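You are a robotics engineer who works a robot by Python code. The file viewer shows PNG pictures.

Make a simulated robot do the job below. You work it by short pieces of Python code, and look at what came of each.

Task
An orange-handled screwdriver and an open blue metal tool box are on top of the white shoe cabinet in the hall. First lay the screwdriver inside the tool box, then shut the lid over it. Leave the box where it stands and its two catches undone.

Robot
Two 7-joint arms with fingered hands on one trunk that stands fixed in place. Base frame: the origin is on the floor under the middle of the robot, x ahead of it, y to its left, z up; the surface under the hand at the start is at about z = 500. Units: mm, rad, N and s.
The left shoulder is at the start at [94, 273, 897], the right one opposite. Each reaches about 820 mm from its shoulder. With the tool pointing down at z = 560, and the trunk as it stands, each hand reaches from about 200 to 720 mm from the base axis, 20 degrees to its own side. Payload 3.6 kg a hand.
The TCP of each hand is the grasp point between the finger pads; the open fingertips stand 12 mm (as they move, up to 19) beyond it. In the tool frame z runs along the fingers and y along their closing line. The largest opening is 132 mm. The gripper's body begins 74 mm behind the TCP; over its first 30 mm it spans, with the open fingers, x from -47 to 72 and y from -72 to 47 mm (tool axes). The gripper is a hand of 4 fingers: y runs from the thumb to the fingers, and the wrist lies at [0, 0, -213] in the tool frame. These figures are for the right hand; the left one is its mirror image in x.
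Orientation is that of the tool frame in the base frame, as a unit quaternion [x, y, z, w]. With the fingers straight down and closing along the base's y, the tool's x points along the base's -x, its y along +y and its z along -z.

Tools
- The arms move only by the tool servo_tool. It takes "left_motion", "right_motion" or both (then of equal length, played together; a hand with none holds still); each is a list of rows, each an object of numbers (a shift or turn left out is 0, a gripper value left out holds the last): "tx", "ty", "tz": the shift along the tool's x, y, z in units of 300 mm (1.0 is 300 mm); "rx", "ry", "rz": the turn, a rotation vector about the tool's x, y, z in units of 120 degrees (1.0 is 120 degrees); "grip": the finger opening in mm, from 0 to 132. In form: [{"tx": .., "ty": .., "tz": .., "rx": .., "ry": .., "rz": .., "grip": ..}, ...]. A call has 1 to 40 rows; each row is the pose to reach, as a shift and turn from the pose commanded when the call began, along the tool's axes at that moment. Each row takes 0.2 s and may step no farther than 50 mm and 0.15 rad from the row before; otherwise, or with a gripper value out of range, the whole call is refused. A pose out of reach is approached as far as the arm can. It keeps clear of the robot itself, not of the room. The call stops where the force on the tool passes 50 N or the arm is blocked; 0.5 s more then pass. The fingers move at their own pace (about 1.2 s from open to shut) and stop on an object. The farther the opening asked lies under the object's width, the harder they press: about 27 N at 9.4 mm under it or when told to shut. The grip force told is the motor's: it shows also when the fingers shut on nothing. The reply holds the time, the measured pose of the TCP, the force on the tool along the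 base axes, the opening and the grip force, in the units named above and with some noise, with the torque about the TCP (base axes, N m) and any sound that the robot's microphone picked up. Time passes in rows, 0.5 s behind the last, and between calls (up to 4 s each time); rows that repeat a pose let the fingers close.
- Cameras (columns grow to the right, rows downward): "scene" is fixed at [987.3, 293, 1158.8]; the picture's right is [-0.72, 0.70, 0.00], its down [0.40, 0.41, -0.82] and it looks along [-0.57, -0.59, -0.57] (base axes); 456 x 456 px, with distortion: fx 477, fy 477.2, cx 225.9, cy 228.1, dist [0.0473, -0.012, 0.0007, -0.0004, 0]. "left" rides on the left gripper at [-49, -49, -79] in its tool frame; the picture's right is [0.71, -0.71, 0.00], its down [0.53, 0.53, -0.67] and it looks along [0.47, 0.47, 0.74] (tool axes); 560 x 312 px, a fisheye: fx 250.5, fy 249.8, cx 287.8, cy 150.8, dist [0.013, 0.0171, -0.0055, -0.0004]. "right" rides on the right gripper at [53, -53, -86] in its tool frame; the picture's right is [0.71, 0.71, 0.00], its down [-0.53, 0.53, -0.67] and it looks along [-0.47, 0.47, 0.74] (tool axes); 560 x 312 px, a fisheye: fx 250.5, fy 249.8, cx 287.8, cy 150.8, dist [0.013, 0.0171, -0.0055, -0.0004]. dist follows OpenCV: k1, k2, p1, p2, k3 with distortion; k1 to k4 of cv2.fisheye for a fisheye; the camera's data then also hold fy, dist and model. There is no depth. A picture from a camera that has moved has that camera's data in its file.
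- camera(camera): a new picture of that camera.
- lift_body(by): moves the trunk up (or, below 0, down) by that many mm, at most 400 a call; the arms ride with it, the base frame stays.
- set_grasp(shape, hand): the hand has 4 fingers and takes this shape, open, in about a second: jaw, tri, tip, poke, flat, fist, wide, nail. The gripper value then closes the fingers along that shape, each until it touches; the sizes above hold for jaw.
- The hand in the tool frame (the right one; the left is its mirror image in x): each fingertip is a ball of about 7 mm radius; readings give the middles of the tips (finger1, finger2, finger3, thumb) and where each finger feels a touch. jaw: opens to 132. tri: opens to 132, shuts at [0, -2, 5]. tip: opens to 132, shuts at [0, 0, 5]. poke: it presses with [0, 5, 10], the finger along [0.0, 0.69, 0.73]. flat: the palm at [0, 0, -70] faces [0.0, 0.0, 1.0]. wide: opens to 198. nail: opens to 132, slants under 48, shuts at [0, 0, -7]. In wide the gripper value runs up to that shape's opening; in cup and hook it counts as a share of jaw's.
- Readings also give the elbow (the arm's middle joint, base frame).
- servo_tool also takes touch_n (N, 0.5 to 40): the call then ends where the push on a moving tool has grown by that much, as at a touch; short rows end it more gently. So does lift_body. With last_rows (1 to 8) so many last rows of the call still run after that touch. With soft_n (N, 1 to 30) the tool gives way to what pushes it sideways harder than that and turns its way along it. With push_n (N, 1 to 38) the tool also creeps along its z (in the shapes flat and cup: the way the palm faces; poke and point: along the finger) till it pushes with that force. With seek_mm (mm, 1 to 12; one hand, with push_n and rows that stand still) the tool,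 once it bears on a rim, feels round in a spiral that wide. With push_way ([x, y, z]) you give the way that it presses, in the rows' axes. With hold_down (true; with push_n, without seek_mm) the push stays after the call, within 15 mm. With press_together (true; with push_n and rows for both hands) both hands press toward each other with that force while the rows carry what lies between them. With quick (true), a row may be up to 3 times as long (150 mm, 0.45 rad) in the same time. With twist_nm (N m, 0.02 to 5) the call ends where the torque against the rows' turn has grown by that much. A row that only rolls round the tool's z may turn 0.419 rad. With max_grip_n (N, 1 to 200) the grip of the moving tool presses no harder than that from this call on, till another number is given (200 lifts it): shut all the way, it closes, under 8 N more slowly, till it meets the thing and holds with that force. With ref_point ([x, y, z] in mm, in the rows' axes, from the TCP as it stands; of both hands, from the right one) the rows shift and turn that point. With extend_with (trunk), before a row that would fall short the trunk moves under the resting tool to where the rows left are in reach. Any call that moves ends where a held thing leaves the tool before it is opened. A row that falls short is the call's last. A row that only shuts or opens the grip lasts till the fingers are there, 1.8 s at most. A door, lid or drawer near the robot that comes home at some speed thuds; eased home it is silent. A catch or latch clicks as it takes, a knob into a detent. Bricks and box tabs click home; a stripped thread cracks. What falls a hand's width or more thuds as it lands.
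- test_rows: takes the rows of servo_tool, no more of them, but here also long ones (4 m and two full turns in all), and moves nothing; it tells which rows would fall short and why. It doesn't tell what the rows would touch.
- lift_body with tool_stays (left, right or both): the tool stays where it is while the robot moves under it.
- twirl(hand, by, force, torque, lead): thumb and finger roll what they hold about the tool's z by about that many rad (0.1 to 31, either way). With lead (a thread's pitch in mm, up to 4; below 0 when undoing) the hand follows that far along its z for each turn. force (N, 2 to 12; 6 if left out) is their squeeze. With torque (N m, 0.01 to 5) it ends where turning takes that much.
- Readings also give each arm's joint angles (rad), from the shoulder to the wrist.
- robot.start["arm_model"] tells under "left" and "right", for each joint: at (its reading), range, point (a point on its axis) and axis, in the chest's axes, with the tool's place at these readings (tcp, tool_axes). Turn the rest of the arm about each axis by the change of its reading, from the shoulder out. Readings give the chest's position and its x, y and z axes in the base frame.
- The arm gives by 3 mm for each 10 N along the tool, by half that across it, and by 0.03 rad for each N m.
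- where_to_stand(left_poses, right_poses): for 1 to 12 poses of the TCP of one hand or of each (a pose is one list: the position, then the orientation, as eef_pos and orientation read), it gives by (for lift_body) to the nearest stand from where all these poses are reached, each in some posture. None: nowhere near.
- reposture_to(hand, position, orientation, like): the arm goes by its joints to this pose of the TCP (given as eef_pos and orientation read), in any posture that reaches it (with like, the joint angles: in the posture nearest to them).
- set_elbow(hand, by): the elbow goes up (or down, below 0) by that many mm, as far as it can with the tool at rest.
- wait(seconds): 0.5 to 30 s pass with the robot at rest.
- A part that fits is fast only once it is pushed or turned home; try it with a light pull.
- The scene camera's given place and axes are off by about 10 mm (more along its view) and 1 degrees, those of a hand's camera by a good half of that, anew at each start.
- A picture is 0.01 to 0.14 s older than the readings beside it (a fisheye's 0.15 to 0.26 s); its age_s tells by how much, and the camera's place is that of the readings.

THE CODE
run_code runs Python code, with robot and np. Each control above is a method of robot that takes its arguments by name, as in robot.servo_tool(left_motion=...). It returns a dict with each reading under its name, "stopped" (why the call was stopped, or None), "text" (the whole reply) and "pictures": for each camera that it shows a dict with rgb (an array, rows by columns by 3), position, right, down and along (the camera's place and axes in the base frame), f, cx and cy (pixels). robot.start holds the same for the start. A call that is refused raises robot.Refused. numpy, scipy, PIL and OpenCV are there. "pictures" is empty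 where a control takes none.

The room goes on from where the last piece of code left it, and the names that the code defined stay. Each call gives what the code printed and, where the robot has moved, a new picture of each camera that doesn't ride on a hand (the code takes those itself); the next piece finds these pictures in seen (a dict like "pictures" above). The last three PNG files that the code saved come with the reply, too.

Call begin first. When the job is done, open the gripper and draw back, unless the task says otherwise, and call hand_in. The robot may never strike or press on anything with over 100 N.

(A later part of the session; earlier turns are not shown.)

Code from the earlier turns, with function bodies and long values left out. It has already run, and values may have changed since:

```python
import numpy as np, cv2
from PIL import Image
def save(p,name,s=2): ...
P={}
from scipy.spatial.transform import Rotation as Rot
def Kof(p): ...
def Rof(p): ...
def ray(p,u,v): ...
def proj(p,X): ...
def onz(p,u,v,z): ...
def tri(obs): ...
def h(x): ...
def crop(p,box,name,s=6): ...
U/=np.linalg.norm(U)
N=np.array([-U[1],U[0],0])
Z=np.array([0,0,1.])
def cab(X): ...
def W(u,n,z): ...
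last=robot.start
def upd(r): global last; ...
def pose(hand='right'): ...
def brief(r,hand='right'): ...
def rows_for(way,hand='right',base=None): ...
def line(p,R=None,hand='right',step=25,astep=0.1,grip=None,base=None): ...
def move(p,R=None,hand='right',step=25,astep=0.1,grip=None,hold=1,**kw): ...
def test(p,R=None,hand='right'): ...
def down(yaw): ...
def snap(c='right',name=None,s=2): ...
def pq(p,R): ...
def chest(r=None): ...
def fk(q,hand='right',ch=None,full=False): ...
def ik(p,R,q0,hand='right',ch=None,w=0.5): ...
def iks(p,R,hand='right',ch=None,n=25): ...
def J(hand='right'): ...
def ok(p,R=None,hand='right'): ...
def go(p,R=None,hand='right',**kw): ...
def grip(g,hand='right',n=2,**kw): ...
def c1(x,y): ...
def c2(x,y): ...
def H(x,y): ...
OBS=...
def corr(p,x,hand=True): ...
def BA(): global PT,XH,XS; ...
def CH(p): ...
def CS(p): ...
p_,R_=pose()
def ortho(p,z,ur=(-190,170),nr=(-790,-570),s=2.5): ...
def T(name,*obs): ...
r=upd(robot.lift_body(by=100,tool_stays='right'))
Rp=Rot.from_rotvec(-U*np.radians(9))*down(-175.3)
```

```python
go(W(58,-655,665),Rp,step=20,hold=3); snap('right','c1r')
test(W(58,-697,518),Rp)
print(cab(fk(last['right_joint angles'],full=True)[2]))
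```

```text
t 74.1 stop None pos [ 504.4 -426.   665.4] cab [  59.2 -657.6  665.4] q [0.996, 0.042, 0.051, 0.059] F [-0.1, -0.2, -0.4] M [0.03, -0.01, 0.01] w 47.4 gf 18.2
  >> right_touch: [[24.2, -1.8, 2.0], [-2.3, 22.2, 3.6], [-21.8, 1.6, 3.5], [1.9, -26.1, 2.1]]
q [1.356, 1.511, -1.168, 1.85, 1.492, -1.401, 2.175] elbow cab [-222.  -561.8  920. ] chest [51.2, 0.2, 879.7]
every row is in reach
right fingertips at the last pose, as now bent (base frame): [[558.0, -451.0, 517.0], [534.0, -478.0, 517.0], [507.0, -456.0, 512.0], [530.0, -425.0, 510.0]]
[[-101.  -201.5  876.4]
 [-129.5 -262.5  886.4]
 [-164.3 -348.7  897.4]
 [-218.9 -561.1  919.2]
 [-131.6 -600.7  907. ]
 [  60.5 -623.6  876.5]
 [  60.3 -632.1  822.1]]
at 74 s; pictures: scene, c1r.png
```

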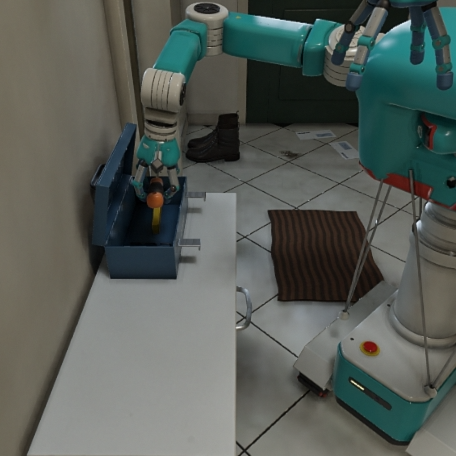

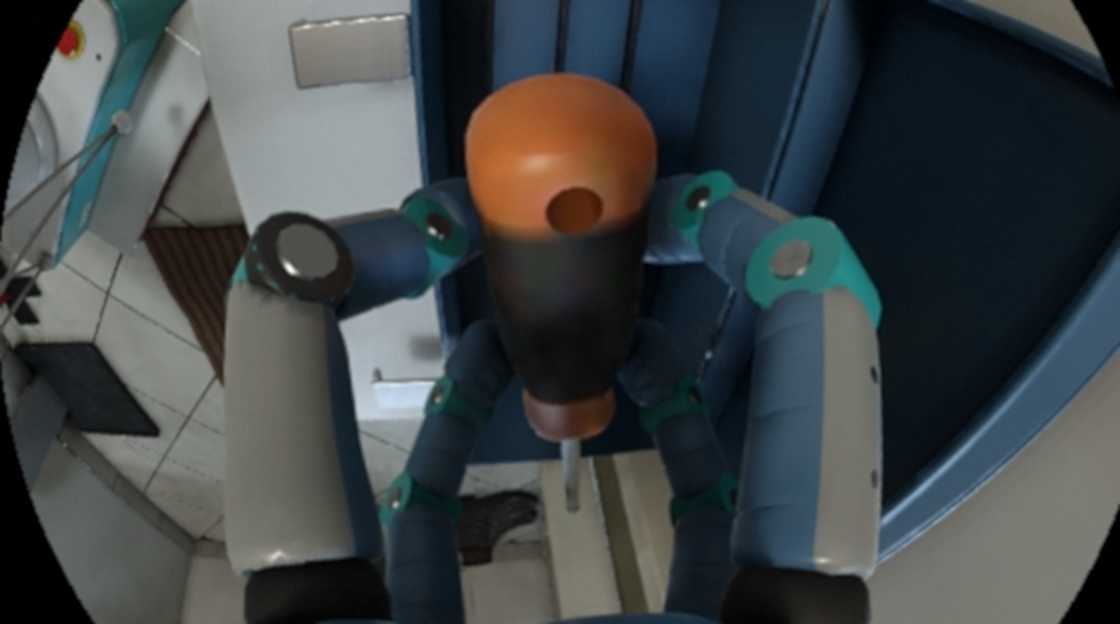

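```python
go(W(58,-690,565),Rp,step=10,hold=2,touch_n=4); snap('right','c2r'); s=snap('scene'); crop(s,(70,90,230,290),'c1.png',5)
print(cab(fk(last['right_joint angles'],full=True)[2]))
```

```text
t 79.2 stop None pos [ 525.4 -449.   565. ] cab [  57.9 -688.7  565. ] q [0.996, 0.041, 0.054, 0.058] F [-0.4, -0.8, -0.7] M [0.05, 0.01, -0.02] w 47.4 gf 17.8
  >> right_touch: [[23.8, -2.0, 2.4], [-2.8, 21.6, 3.8], [-22.2, 2.3, 3.8], [1.9, -25.8, 1.7]]
q [1.234, 1.393, -1.267, 1.667, 1.379, -1.192, 2.112] elbow cab [-201.5 -568.2  874.9] chest [51.9, -0.7, 877.6]
[[-101.1 -202.6  874.3]
 [-130.9 -263.3  882.2]
 [-159.8 -352.3  883. ]
 [-201.2 -568.6  875.1]
 [-122.9 -615.5  843. ]
 [  57.  -654.7  776.4]
 [  57.2 -663.4  722.1]]
at 79 s; pictures: scene, c2r.png, c1.png
```

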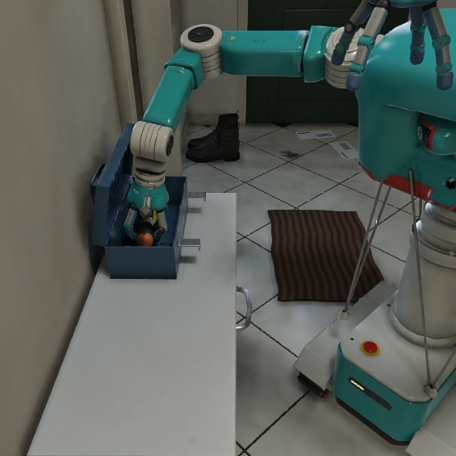

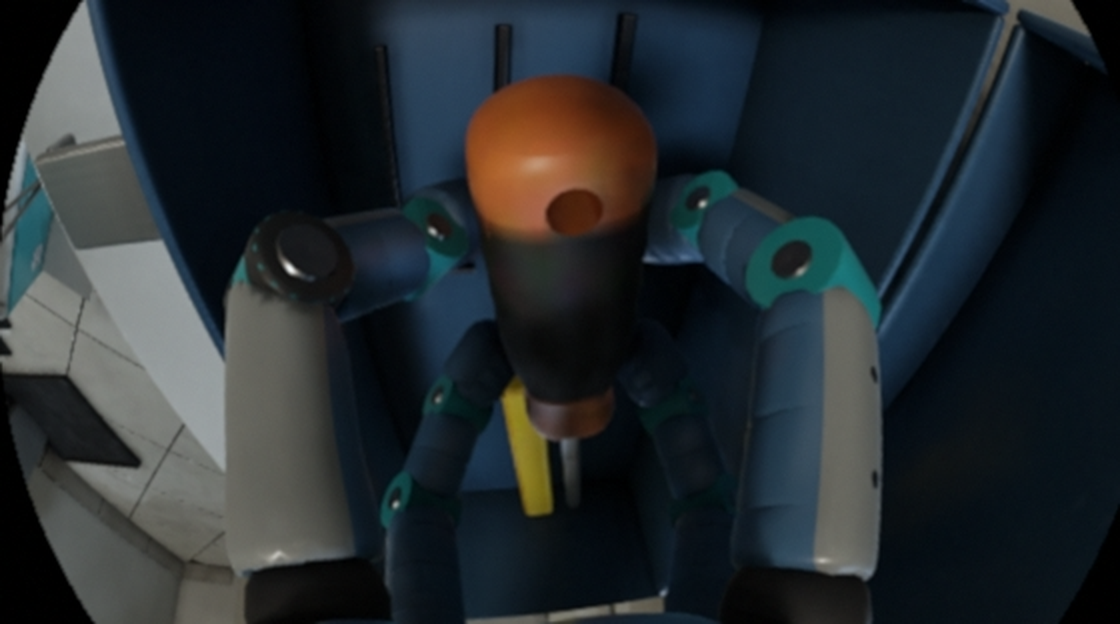

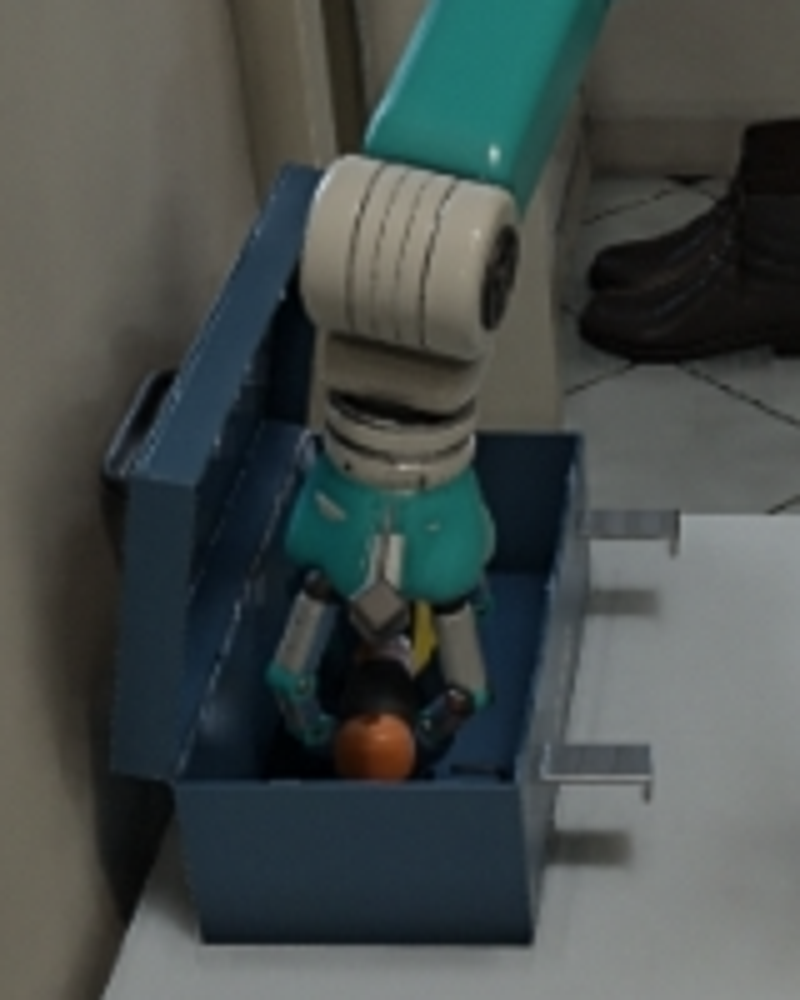

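```python
p=CH(P['c2r']);o,d=ray(p,*H(573,507));p_,R_=pose()
for t in np.arange(200,300,1):
    if np.linalg.norm(o+t*d-p_)>=152: print('tip',cab(o+t*d));break
Rp2=Rot.from_rotvec(N*np.radians(2))*Rp
print(cab(Rp2.apply([-107,107,20])),cab(Rp.apply([-107,107,20])))
go(W(58,-694,538),Rp2,step=6,hold=2,touch_n=3)
r=move(W(58,-696.5,514),Rp2,step=2,hold=1,touch_n=2); snap('right','c3r'); s=snap('scene'); crop(s,(70,90,230,290),'c1.png',5)
```

```text
tip [ -92.4 -706.1  546.5]
[-151.3  -16.2  -12.4] [-150.7  -16.2  -17.7]
t 81.2 stop None pos [ 529.3 -450.8  537.8] cab [  59.4 -692.7  537.8] q [0.996, 0.043, 0.041, 0.067] F [-0.5, 0.7, -0.5] M [0.03, -0.03, 0.0] w 47.4 gf 17.7
  >> right_touch: [[24.0, -2.7, 2.7], [-1.9, 21.5, 3.1], [-21.9, 2.3, 4.1], [1.7, -26.4, 1.7]]
q [1.21, 1.332, -1.285, 1.595, 1.349, -1.183, 2.098] elbow cab [-191.  -568.3  861.4] chest [51.9, -0.7, 877.6]
t 83.7 stop stopped in row 10 (right hand): the force on the tool changed by as much as was asked; the commanded pose now lies on the row's line, as far along as the tool got pos [ 532.3 -454.7  523. ] cab [  58.8 -697.6  523. ] q [0.996, 0.042, 0.041, 0.069] F [-0.4, 0.0, -0.6] M [0.06, 0.02, -0.03] w 47.3 gf 17.9
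  >> right_touch: [[24.9, -2.2, 3.2], [-1.7, 21.9, 3.6], [-22.4, 2.0, 3.8], [2.3, -27.5, 2.3]]
at 84 s; pictures: scene, c3r.png, c1.png
```

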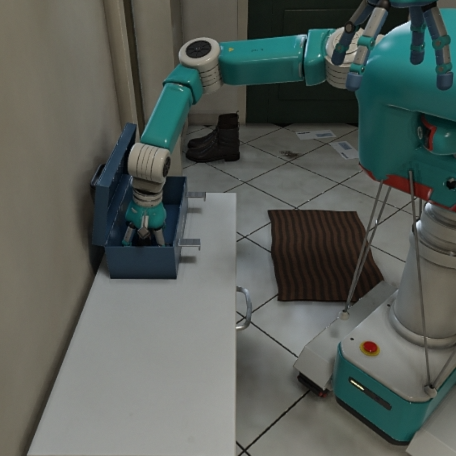

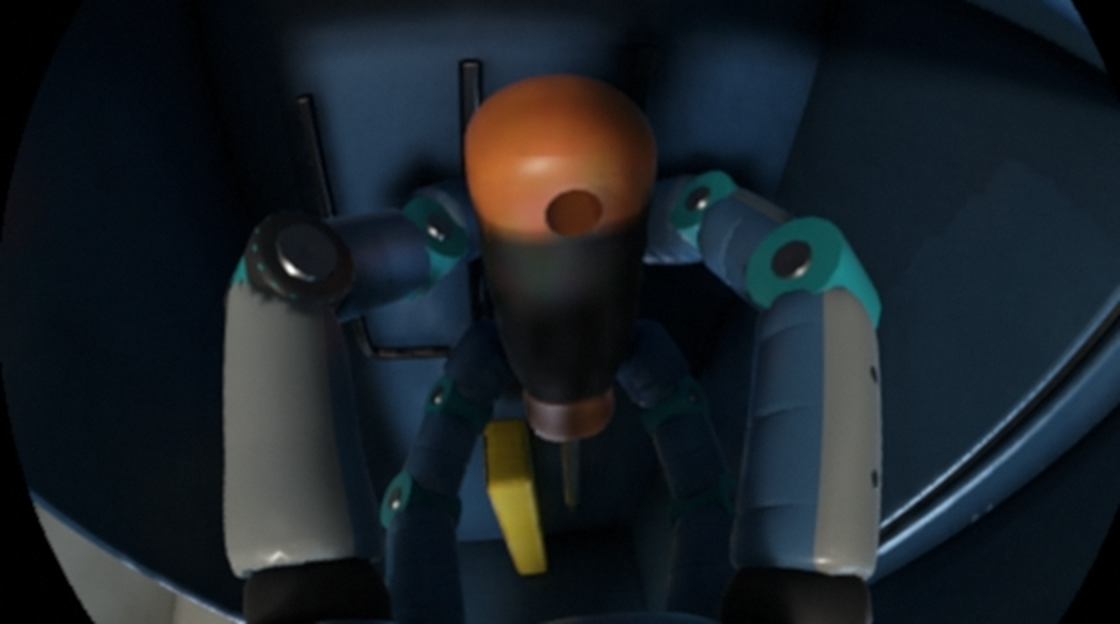

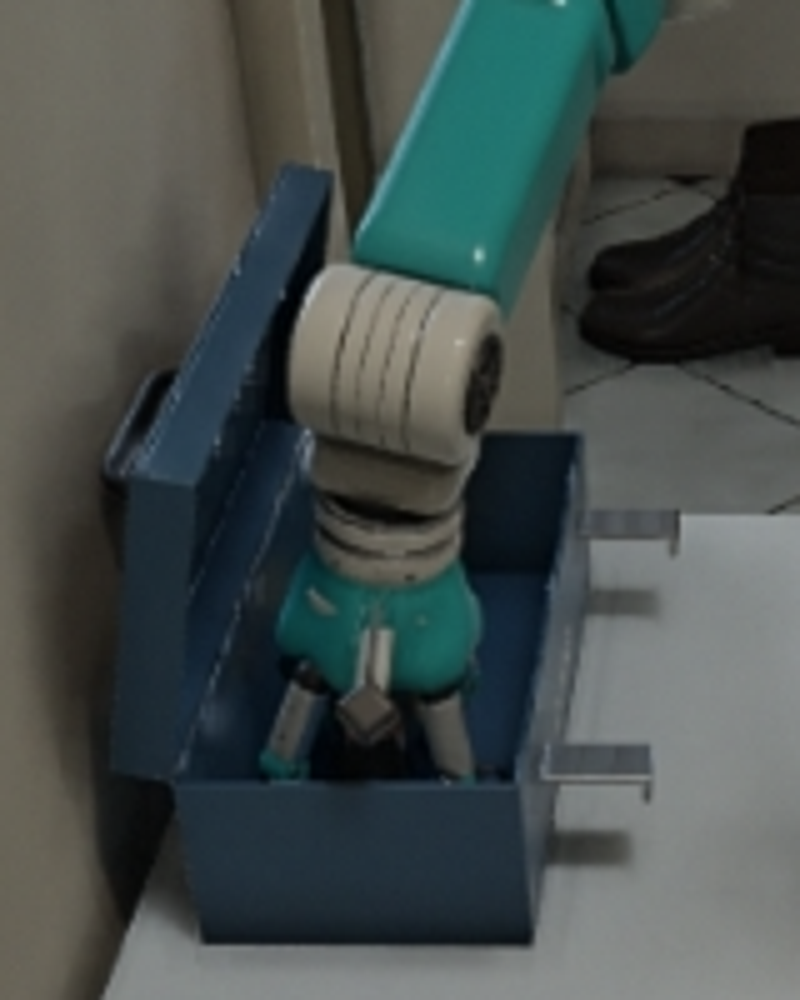

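```python
p_,R_=pose()
way=[(p_+[0,0,dz],R_,g) for dz,g in [(0.5,42),(1,46),(1.5,50),(2,54),(3,58),(3.5,62),(4,66),(4,66),(4,66)]]
r=upd(robot.servo_tool(right_motion=rows_for(way))); brief(r); print(r['right_fingertips']); snap('right','c4r')
```

```text
t 86.3 stop None pos [ 530.2 -455.1  524.8] cab [  57.  -696.4  524.8] q [0.996, 0.043, 0.041, 0.071] F [-0.1, 0.4, -0.3] M [0.01, 0.0, 0.01] w 65.3 gf 0.0
[[38.5, 0.1, 5.3], [-0.2, 39.4, 4.9], [-38.7, -0.2, 5.0], [-0.1, -38.7, 5.2]]
at 86 s; pictures: scene, c4r.png
```

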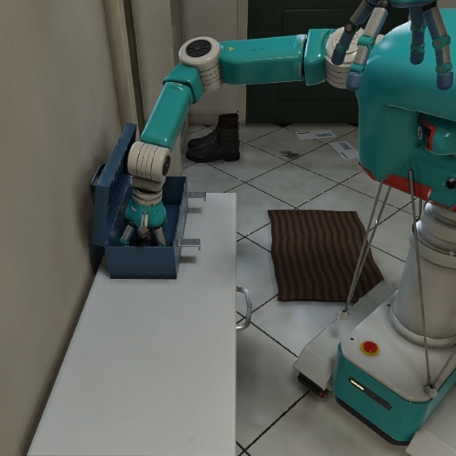

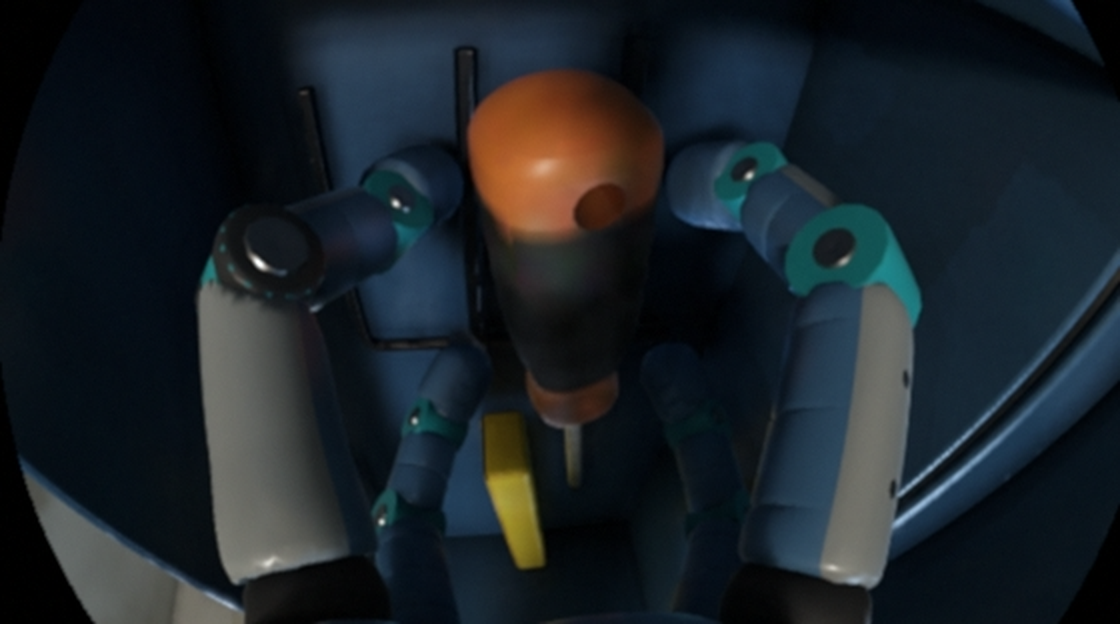

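```python
go(W(57,-692,550),Rp2,step=6,hold=0,touch_n=4)
go(W(57,-665,650),Rp2,step=15,hold=2); snap('right','c5r')
go(W(110,-620,740),down(-175),step=20,hold=3,grip=110); snap('right','c6r')
```

```text
t 87.9 stop None pos [ 526.9 -453.   551.7] cab [  56.2 -692.6  551.7] q [0.996, 0.043, 0.041, 0.071] F [-0.3, 0.2, -0.1] M [0.02, 0.02, 0.01] w 65.3 gf 0.0
q [1.22, 1.353, -1.262, 1.618, 1.356, -1.218, 2.1] elbow cab [-193.4 -568.6  864. ] chest [51.9, -0.7, 877.6]
t 90.0 stop None pos [ 510.6 -431.6  649.8] cab [  59.6 -665.9  649.8] q [0.996, 0.039, 0.039, 0.068] F [-0.4, 0.2, -0.3] M [0.01, 0.0, 0.02] w 65.3 gf 0.0
q [1.333, 1.478, -1.162, 1.801, 1.468, -1.419, 2.157] elbow cab [-215.  -563.   907.5] chest [51.9, -0.7, 877.6]
t 91.9 stop None pos [ 512.1 -360.5  739.3] cab [ 110.7 -616.4  739.3] q [0.999, 0.045, -0.002, 0.002] F [1.0, 0.0, 0.2] M [-0.02, 0.01, 0.01] w 108.0 gf 0.0
q [1.532, 1.389, -1.087, 1.74, 1.71, -1.644, 2.201] elbow cab [-176.3 -570.2  930. ] chest [51.3, -0.5, 877.7]
at 92 s; pictures: scene, c5r.png, c6r.png
```

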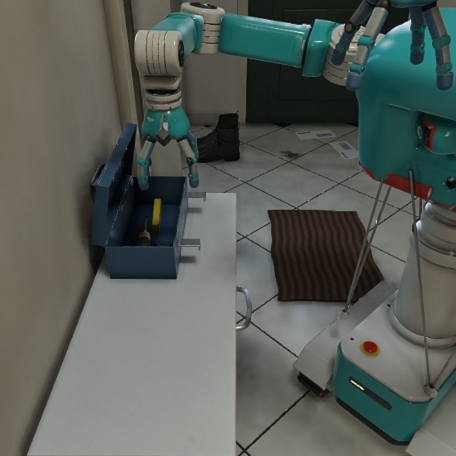

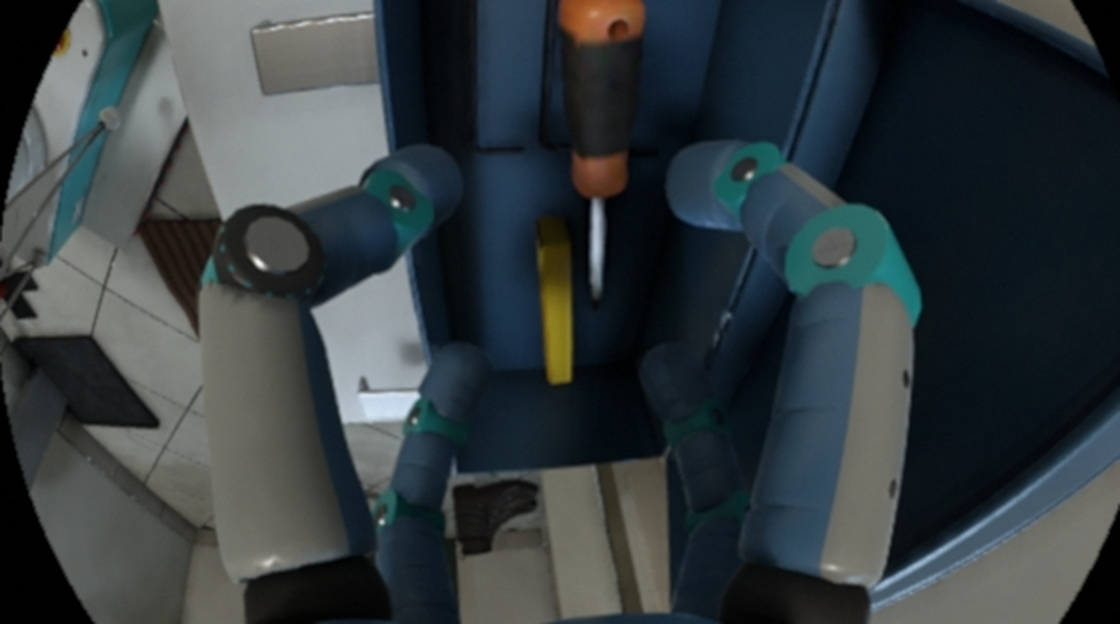

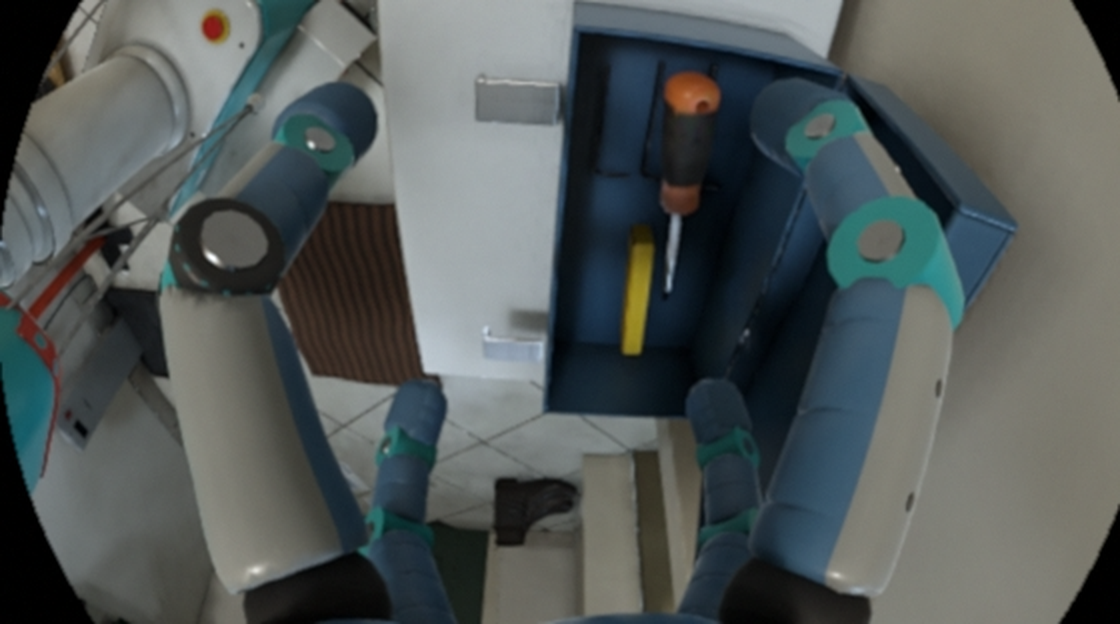

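```python
OBS['lidPo'].append(('c6r',H(1016,226)));OBS['lidPi'].append(('c6r',H(962,205)));OBS['hingeP'].append(('c6r',H(843,73)))
OBS['rimPF'].append(('c6r',H(576,29)));OBS['rimMF']+= [('c6r',H(545,412)),('c5r',H(457,473))];OBS['hingeM'].append(('c5r',H(666,457)))
OBS['tip'].append(('b3',H(563,426)));OBS['hole'].append(('b3',H(567,93)));OBS['cabB']+=[('b3',H(507,494)),('b4',H(508,574))]
BA()
def T(name,*obs):
    X,e=tri([(CS(P[k]) if k[0] in 'Ss' else CH(P[k]),*uv) for k,uv in obs]); print(name,cab(X),e); return X
T('catchP tip',('c6r',H(476,99)),('c5r',H(257,62)),('a2',H(721,62)),('r1',H(464,228)))
T('catchM tip',('c6r',H(484,346)),('a2',H(408,13)),('a1',H(616,62)))
go(W(215,-690,770),down(-180),step=20,hold=3); snap('right','d1')
```

```text
scene [ 3.1 -3.1 -3.9] [ 0.2 -0.7  0.2] hand [ 3.  -0.8 -3.1] [-0.1  0.1 -0. ] rms 0.4906766382456904
tip [ 827.5 -167.2  505.6] [ 470.9 -700.7  505.6]
hole [ 640.2 -203.1  532.6] [ 312.4 -594.5  532.6]
cabB [ 924.5 -188.3  503.7] [ 525.  -783.9  503.7]
cabF [727.5  28.6 491.4] [ 537.4 -491.1  491.4]
rimPF [ 533.6 -340.2  585.5] [ 140.2 -617.1  585.5]
rimMF [ 325.4 -550.5  585.7] [-155.6 -620.3  585.7]
basePF [ 535.8 -338.7  503.1] [ 142.9 -617.6  503.1]
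hingeP [ 633.4 -437.6  586.2] [ 142.7 -756.5  586.2]
hingeM [ 421.4 -652.4  584.1] [-159.1 -760.2  584.1]
lidPi [ 612.9 -417.9  723.5] [ 142.  -728.1  723.5]
lidPo [ 628.4 -432.5  729.1] [ 142.8 -749.4  729.1]
lidMo [ 417.9 -642.7  729.7] [-154.7 -750.9  729.7]
lidMi [ 401.5 -631.7  721.8] [-158.7 -731.5  721.8]
catchP tip [  91.3 -566.3  558.9] [0.3, 1.0, 0.9, 0.6]
catchM tip [-108.9 -568.3  559.8] [0.8, 1.0, 1.1]
t 94.0 stop None pos [ 637.3 -341.4  769.9] cab [ 213.1 -690.9  769.9] q [1.0, 0.0, 0.0, -0.002] F [0.1, 0.4, 0.8] M [0.04, -0.02, 0.02] w 108.0 gf 0.1
q [1.726, 0.984, -1.126, 1.014, 1.583, -1.759, 1.988] elbow cab [ -42.9 -561.6  931.8] chest [51.5, -0.4, 877.7]
at 94 s; pictures: scene, d1.png
```

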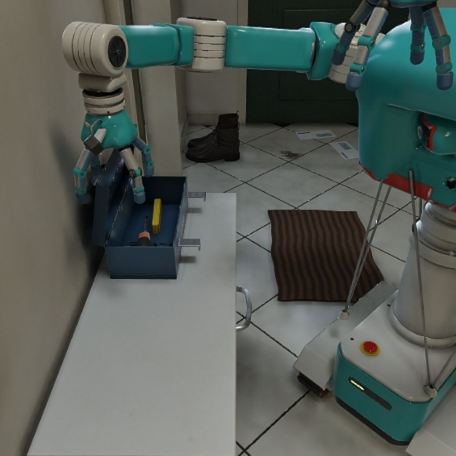

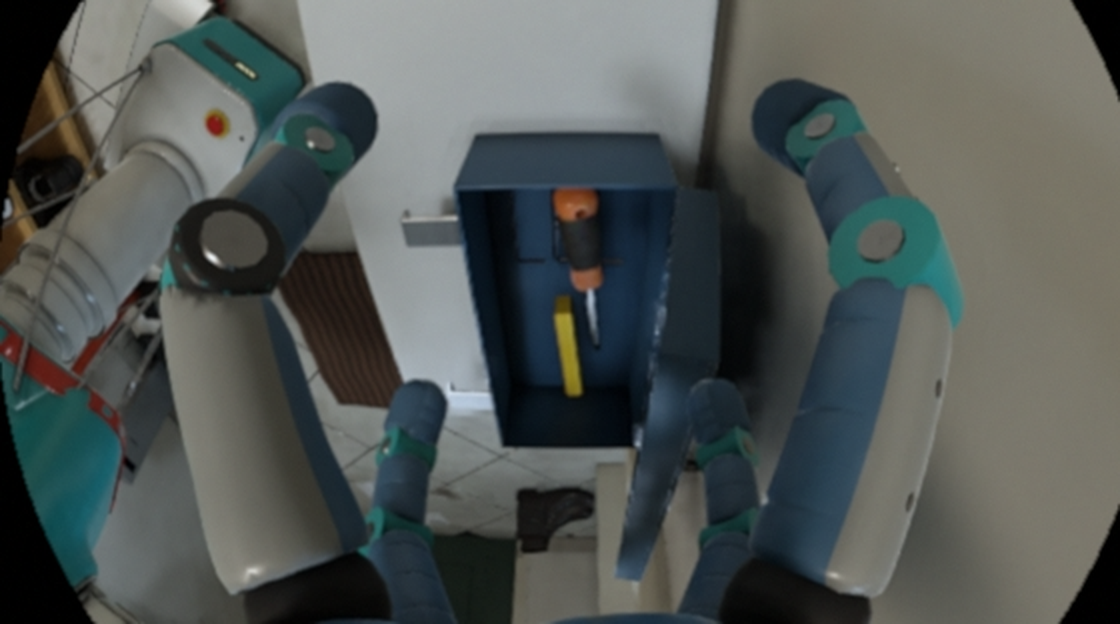

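```python
a=np.arctan2(U[1],U[0])+np.radians(0.65);U2=np.array([np.cos(a),np.sin(a),0]);N2=np.array([-U2[1],U2[0],0]);psi0=np.degrees(a)+135
HG=W(-7,-758.3,585)
def LP(th,r,t,u=0):
    th=np.radians(th);er=np.cos(th)*N2+np.sin(th)*Z;et=-np.sin(th)*N2+np.cos(th)*Z
    return HG+r*er+t*et+u*U2
def RB(beta): return Rot.from_rotvec(-U2*np.radians(beta))*down(psi0)
def sg(g): return (g/2+6)*0.7071
def from_low(Xlow,beta,g):
    b=np.radians(beta);lat=-np.cos(b)*N2+np.sin(b)*Z;R=RB(beta)
    return (Xlow+sg(g)*lat-R.apply([0,0,5]),R,g)
def cage(th,beta,g,rf,tf,u=0): return from_low(LP(th,rf,tf,u),beta,g)
def tips_lid(th):
    p,R=pose();X=p+R.apply(np.array(last['right_fingertips']))-HG;t=np.radians(th)
    return np.c_[X@U2,X@(np.cos(t)*N2+np.sin(t)*Z),X@(-np.sin(t)*N2+np.cos(t)*Z)]
pre=cage(78.3,20,60,175,-14.5)
go(W(120,-680,800),down(psi0),step=20,grip=60)
go(pre[0],pre[1],step=20,hold=3); snap('right','d2'); print(tips_lid(78.3))
way=[cage(78.3,20,60,127,-14.5)]+[cage(th,20+(78-th)*38/71,50,127+(78-th)*11/71,-9) for th in np.arange(78,4,-6)]
print(robot.test_rows(right_motion=rows_for(way))['text'])
```

```text
t 95.7 stop None pos [ 563.6 -400.1  800.9] cab [ 119.5 -680.8  800.9] q [1.0, 0.001, 0.0, 0.001] F [-0.7, -0.1, -0.4] M [0.01, -0.02, 0.05] w 59.9 gf 0.0
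q [1.679, 1.306, -1.093, 1.381, 1.7, -1.796, 2.051] elbow cab [-141.2 -572.2  949.1] chest [51.7, -0.6, 878.2]
t 97.9 stop None pos [ 510.7 -522.7  766.3] cab [  -4.4 -730.8  766.3] q [0.985, 0.002, 0.122, 0.121] F [-1.0, 0.0, 0.6] M [0.03, 0.03, 0.06] w 60.9 gf 0.1
q [1.436, 1.728, -1.086, 1.785, 1.487, -1.457, 2.016] elbow cab [-268.2 -534.9  958.4] chest [51.5, -0.6, 878.2]
[[ 28.6 182.   36.7]
 [-21.9 182.2  35.1]
 [-22.9 174.7 -15.5]
 [ 28.1 174.4 -15. ]]
every row is in reach
right fingertips at the last pose, as now bent (base frame): [[466.0, -448.0, 632.0], [430.0, -485.0, 631.0], [411.0, -466.0, 588.0], [447.0, -429.0, 587.0]]
at 98 s; pictures: scene, d2.png
```

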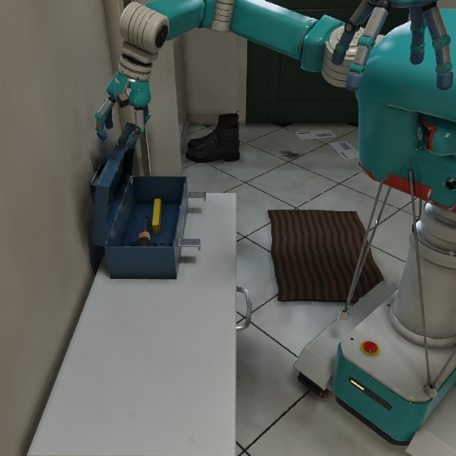

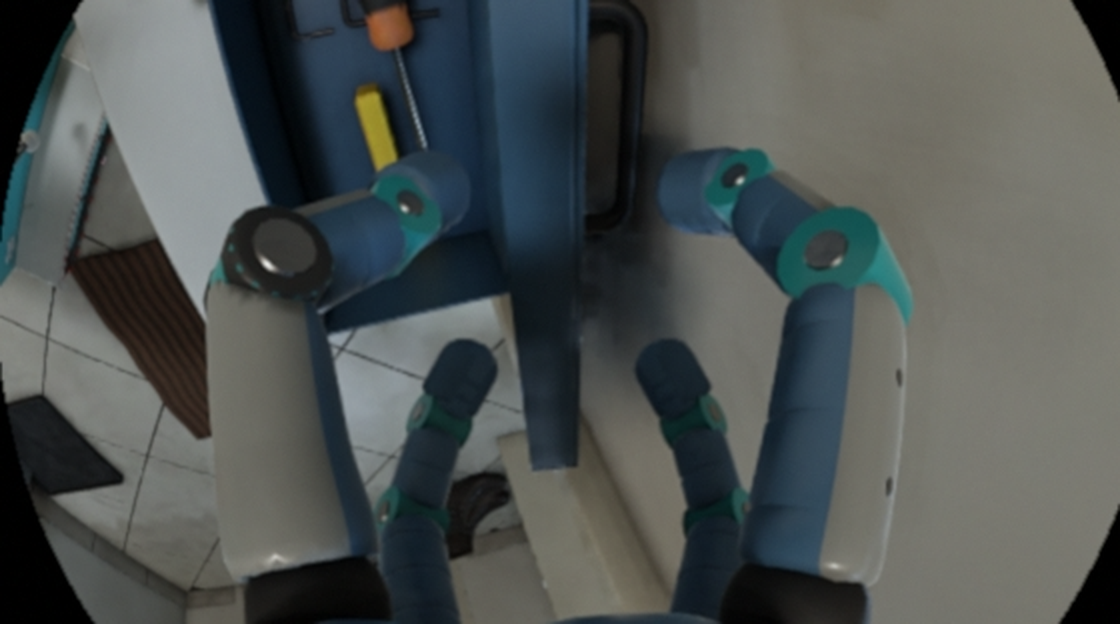

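```python
def overlay(p,th,name,s=2,cam='H'):
    q=CH(p) if cam=='H' else CS(p)
    im=np.array(Image.fromarray(p['rgb']).resize((p['rgb'].shape[1]*s,p['rgb'].shape[0]*s),Image.LANCZOS)); im=(255*(im/255.)**0.75).astype(np.uint8).copy()
    for t,c in((0,(255,0,0)),(22,(0,255,0))):
        for u in np.linspace(-149,149,21):
            x,y=(proj(q,LP(th,140.5,t,u))[0]+.5)*s-.5; cv2.circle(im,(int(round(x)),int(round(y))),1,c,-1)
    for u in np.linspace(-149,149,21):
        x,y=(proj(q,LP(0,140,0,u))[0]+.5)*s-.5; cv2.circle(im,(int(round(x)),int(round(y))),1,(255,255,0),-1)
    Image.fromarray(im).save(name+'.png')
overlay(P['d2'],78.3,'o1')
c=cage(78.3,20,60,128,-14.5,-2)
go(c[0],c[1],step=4,hold=2,touch_n=2.5); print(tips_lid(78.3)); P['d3']=snap('right'); overlay(P['d3'],78.3,'o2')
```

```text
t 100.9 stop None pos [ 512.6 -533.7  722.9] cab [ -10.7 -739.9  722.9] q [0.984, 0.001, 0.125, 0.123] F [1.1, -0.4, 0.0] M [0.01, -0.02, 0.01] w 60.9 gf 0.0
q [1.346, 1.721, -1.122, 1.787, 1.435, -1.337, 2.033] elbow cab [-269.6 -532.6  948.3] chest [51.5, -0.7, 878.2]
[[ 22.  137.9  36.8]
 [-28.4 138.   35.2]
 [-29.4 130.1 -15.4]
 [ 21.7 130.  -14.8]]
at 101 s; pictures: scene, o1.png, o2.png
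```

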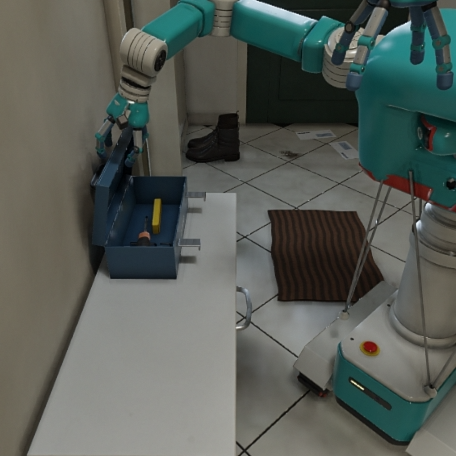

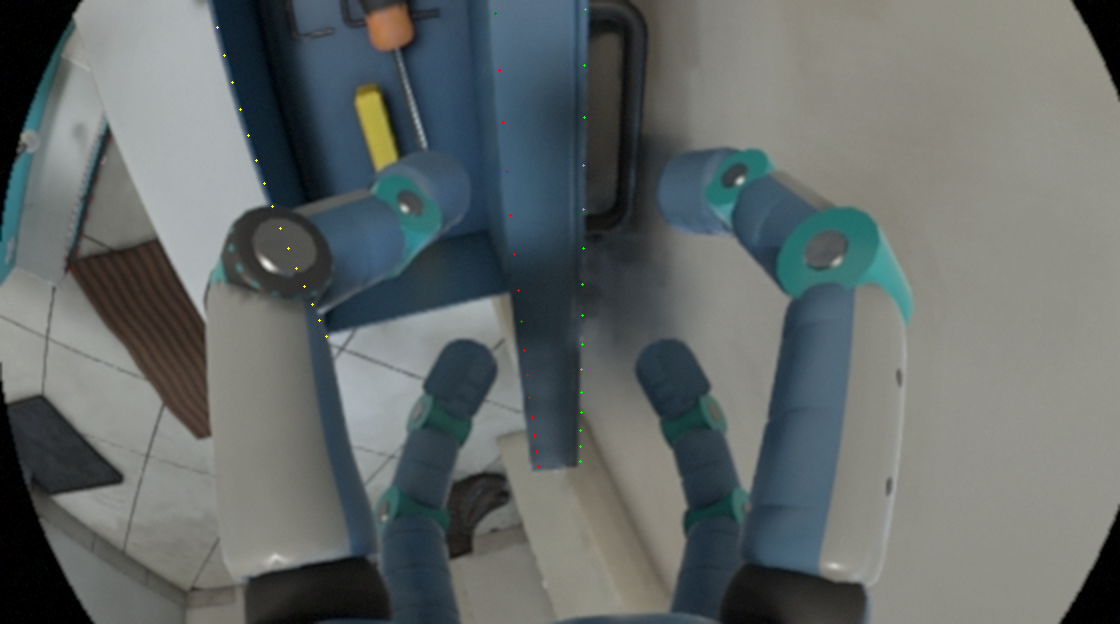

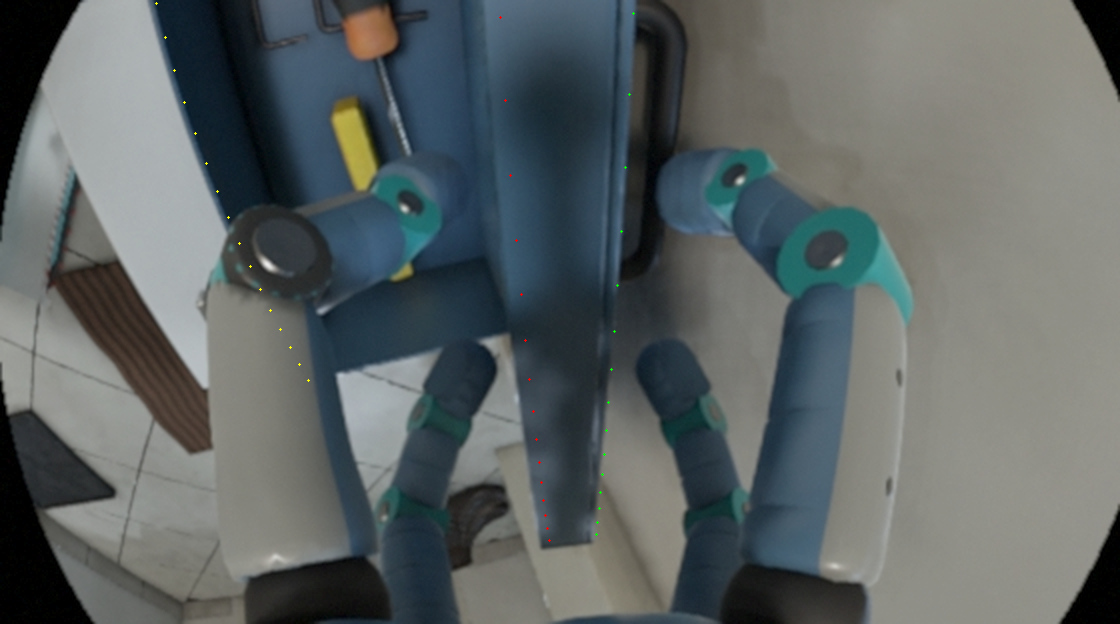

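```python
def run(way,hand='right',**kw):
    r=upd(robot.servo_tool(**{hand+'_motion':rows_for(way,hand)},**kw)); brief(r,hand); print('mean',r.get(hand+'_mean force')); return r
c=cage(78.3,20,52,124,-12.5,-2)
run([(cage(78.3,20,56,126,-13.5,-2)),c,c,c],touch_n=3); print(tips_lid(78.3))
def beta_of(th): return 20+(78.3-th)*38/71
way=[cage(th,beta_of(th),52,124+(78.3-th)*0.2,-12.5,-2) for th in np.arange(77,58,-1.5)]; way+=[way[-1]]*4
r=run(way,touch_n=6); th=59; print(tips_lid(th)); P['d4']=snap('right'); overlay(P['d4'],th,'o1'); s=snap('scene'); crop(s,(70,90,230,290),'c1.png',5)
```

```text
t 102.0 stop None pos [ 516.5 -533.5  715.3] cab [  -7.8 -742.5  715.3] q [0.984, 0.007, 0.125, 0.123] F [0.2, 0.2, 0.6] M [0.0, -0.02, -0.01] w 51.8 gf 0.1
mean [-0.25, 0.27, 0.2]
[[ 22.9 129.   33.8]
 [-23.  129.2  34.6]
 [-23.6 122.8 -10. ]
 [ 21.1 121.8 -10.3]]
t 105.8 stop None pos [ 483.7 -505.3  704.9] cab [ -11.3 -699.4  704.9] q [0.966, 0.001, 0.182, 0.185] F [0.6, -0.6, 1.6] M [0.01, -0.05, 0.02] w 52.0 gf 0.0
  >> right_touch: [[29.0, -4.1, 4.6], [-4.3, 27.9, 4.6], -, -]
mean [0.91, -0.82, 1.9]
[[ 19.6 127.4  33.7]
 [-27.1 128.2  35.2]
 [-26.4 128.9 -10.9]
 [ 18.3 127.5 -11. ]]
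at 106 s; pictures: scene, o1.png, c1.png
```

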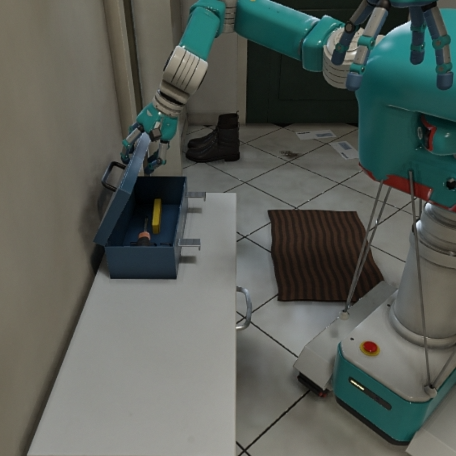

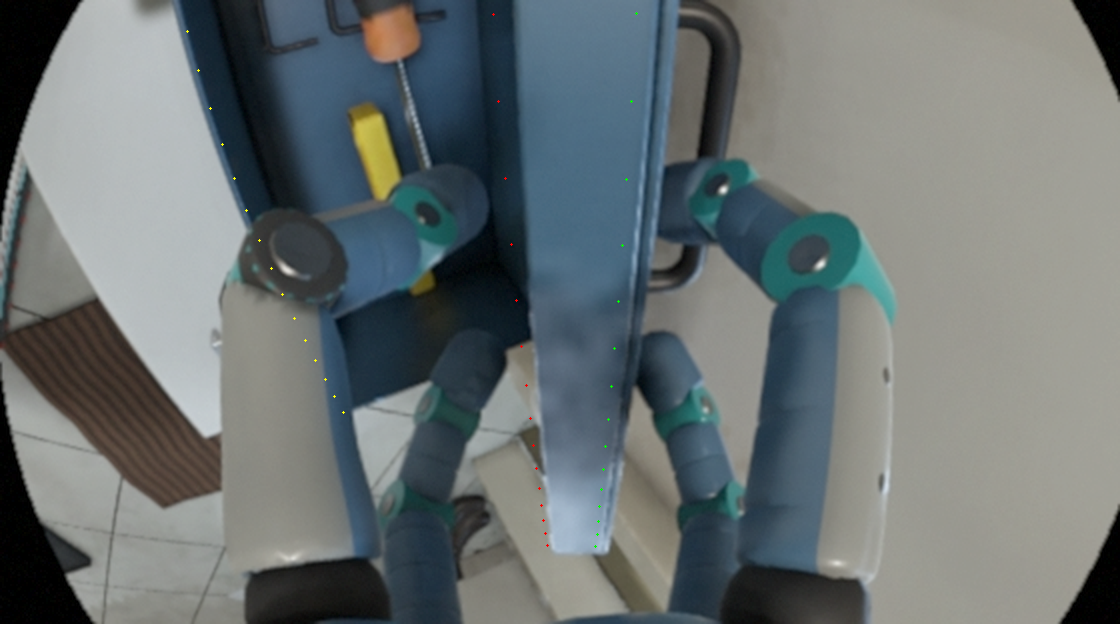

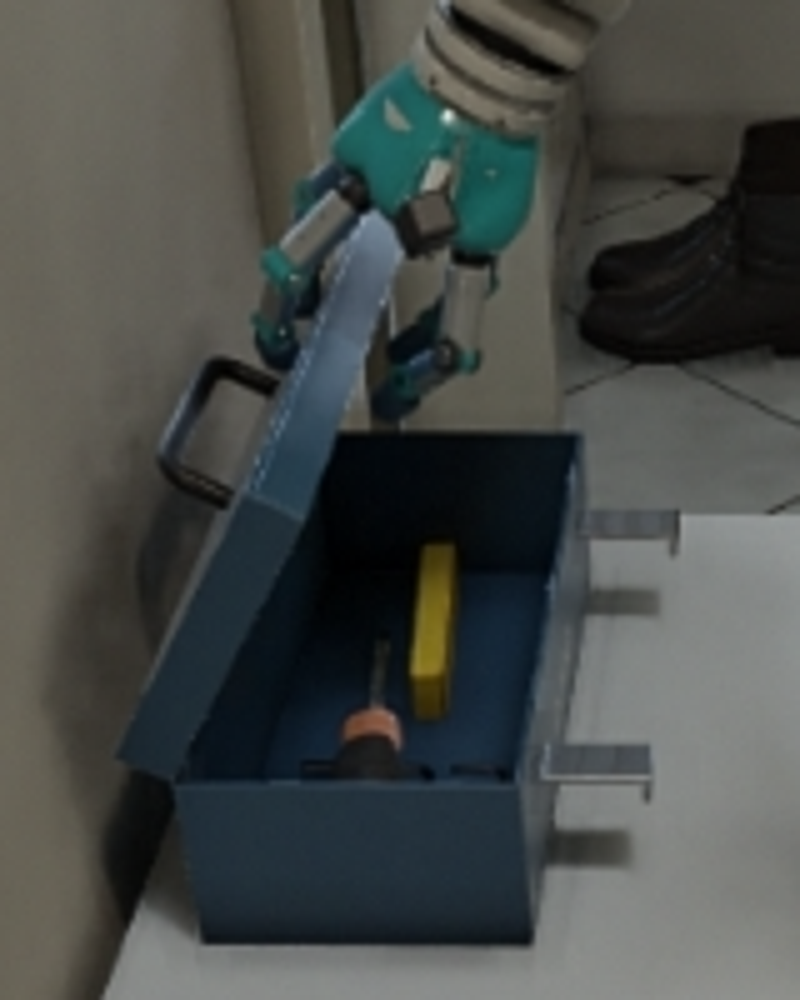

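```python
def beta_of(th): return 30+(59-th)*20/34 if th>25 else 50+(25-th)*0.3
def rf_of(th): return 128+(59-th)*0.27
way=[cage(th,beta_of(th),52+(59-th)*0.1,rf_of(th),-12.5,-2) for th in np.arange(57.5,40,-1.5)]; way+=[way[-1]]*4
r=run(way,touch_n=6); print(tips_lid(41))
if r['stopped'] is None:
    way=[cage(th,beta_of(th),52+(59-th)*0.1,rf_of(th),-12.5,-2) for th in np.arange(40,24,-1.5)]; way+=[way[-1]]*4
    r=run(way,touch_n=6)
th=25; print(tips_lid(th)); P['d5']=snap('right'); overlay(P['d5'],th,'o1'); s=snap('scene'); crop(s,(70,110,250,290),'c1.png',5); J()
```

```text
t 109.2 stop None pos [ 459.2 -479.   681.9] cab [ -10.2 -663.5  681.9] q [0.938, 0.004, 0.247, 0.244] F [0.6, -1.0, 0.9] M [-0.01, -0.02, -0.01] w 53.0 gf 0.0
  >> right_touch: [[29.0, -4.5, 6.2], [-3.3, 30.0, 5.8], -, -]
mean [0.65, -0.7, 1.01]
[[ 21.6 126.8  33.5]
 [-25.6 125.9  34.2]
 [-25.4 134.2 -12.9]
 [ 21.4 133.6 -12.7]]
t 112.4 stop None pos [ 442.7 -462.9  653. ] cab [ -10.7 -640.4  653. ] q [0.906, 0.001, 0.299, 0.299] F [-0.5, -0.8, -0.8] M [0.02, 0.02, 0.02] w 55.7 gf 0.1
mean [0.82, -0.2, 0.75]
[[ 21.  125.   33.6]
 [-27.2 124.4  34.7]
 [-25.7 137.  -12.7]
 [ 21.7 136.6 -12.3]]
q [1.133, 1.642, -1.311, 2.442, 0.492, -1.564, 2.892] elbow cab [-265.3 -541.7  915.1] chest [51.4, 0.0, 878.8]
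at 112 s; pictures: scene, o1.png, c1.png
```

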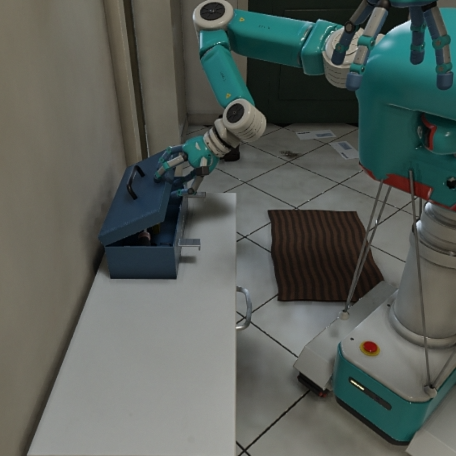

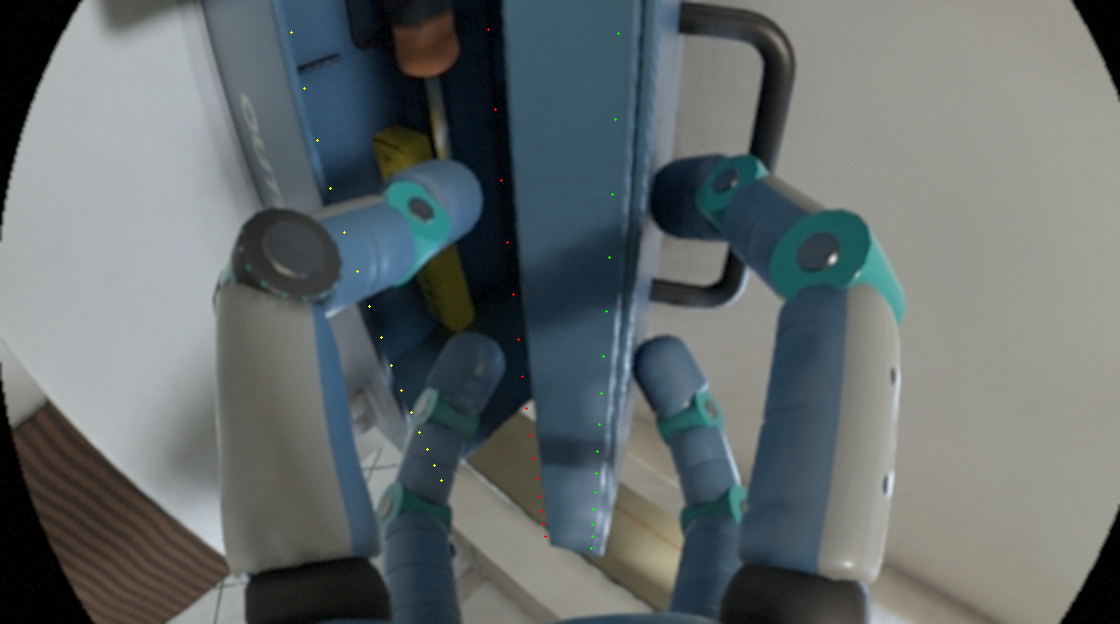

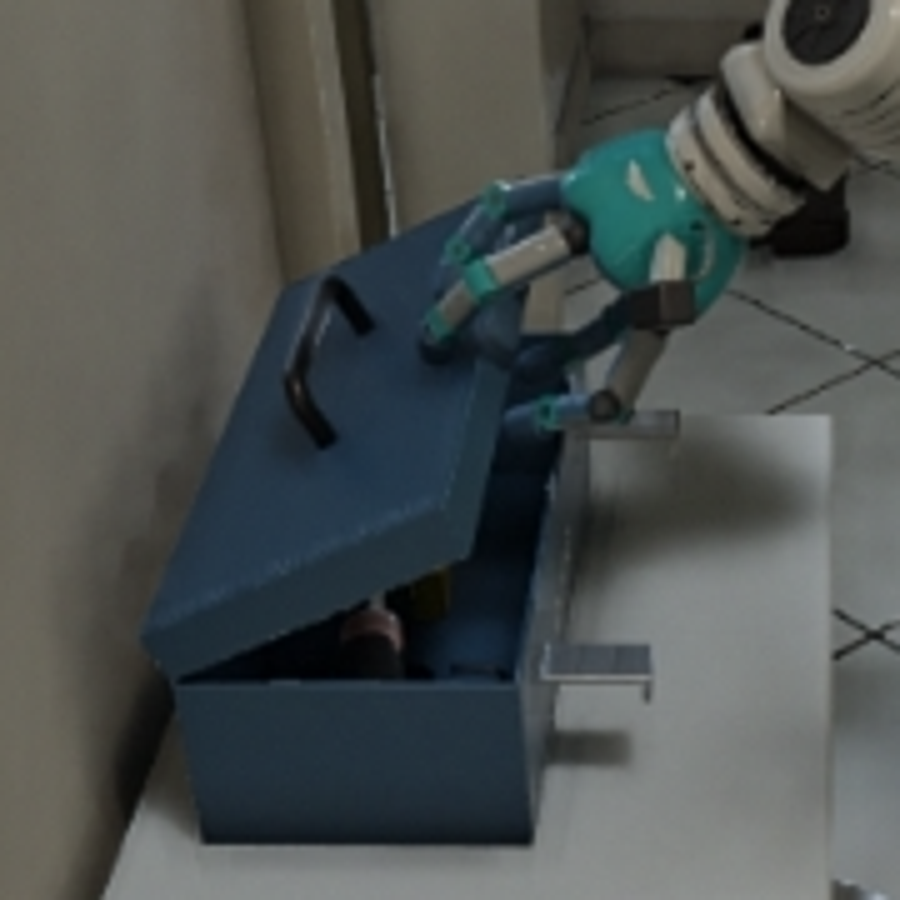

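```python
def from_up(Xup,beta,g):
    b=np.radians(beta);lat=-np.cos(b)*N2+np.sin(b)*Z;R=RB(beta)
    return (Xup-sg(g)*lat-R.apply([0,0,5]),R,g)
way=[from_up(LP(th,np.interp(th,[12,25],[117,124]),34,-2),np.interp(th,[12,25],[48,50]),np.interp(th,[12,25],[63,55.5])) for th in np.arange(24,11.5,-1)]; way+=[way[-1]]*4
print(robot.test_rows(right_motion=rows_for(way))['text'])
r=run(way,touch_n=5)
th=12; print(tips_lid(th)); P['d6']=snap('right'); overlay(P['d6'],th,'o1'); s=snap('scene'); crop(s,(70,110,250,290),'c1.png',5); J()
```

```text
every row is in reach
right fingertips at the last pose, as now bent (base frame): [[467.0, -451.0, 639.0], [433.0, -486.0, 640.0], [410.0, -463.0, 604.0], [444.0, -428.0, 604.0]]
t 116.0 stop None pos [ 434.7 -453.9  623.5] cab [ -10.  -628.4  623.5] q [0.914, 0.004, 0.291, 0.283] F [-0.1, 0.5, -0.4] M [0.0, 0.0, -0.01] w 63.9 gf 0.0
mean [-0.06, 0.08, 0.17]
[[ 25.4 117.7  31.7]
 [-28.3 116.3  31.4]
 [-28.6 144.4 -15.6]
 [ 25.9 144.6 -15.1]]
q [1.077, 1.595, -1.33, 2.428, 0.443, -1.548, 2.929] elbow cab [-260.7 -544.9  898. ] chest [51.4, 0.0, 878.8]
at 116 s; pictures: scene, o1.png, c1.png
```

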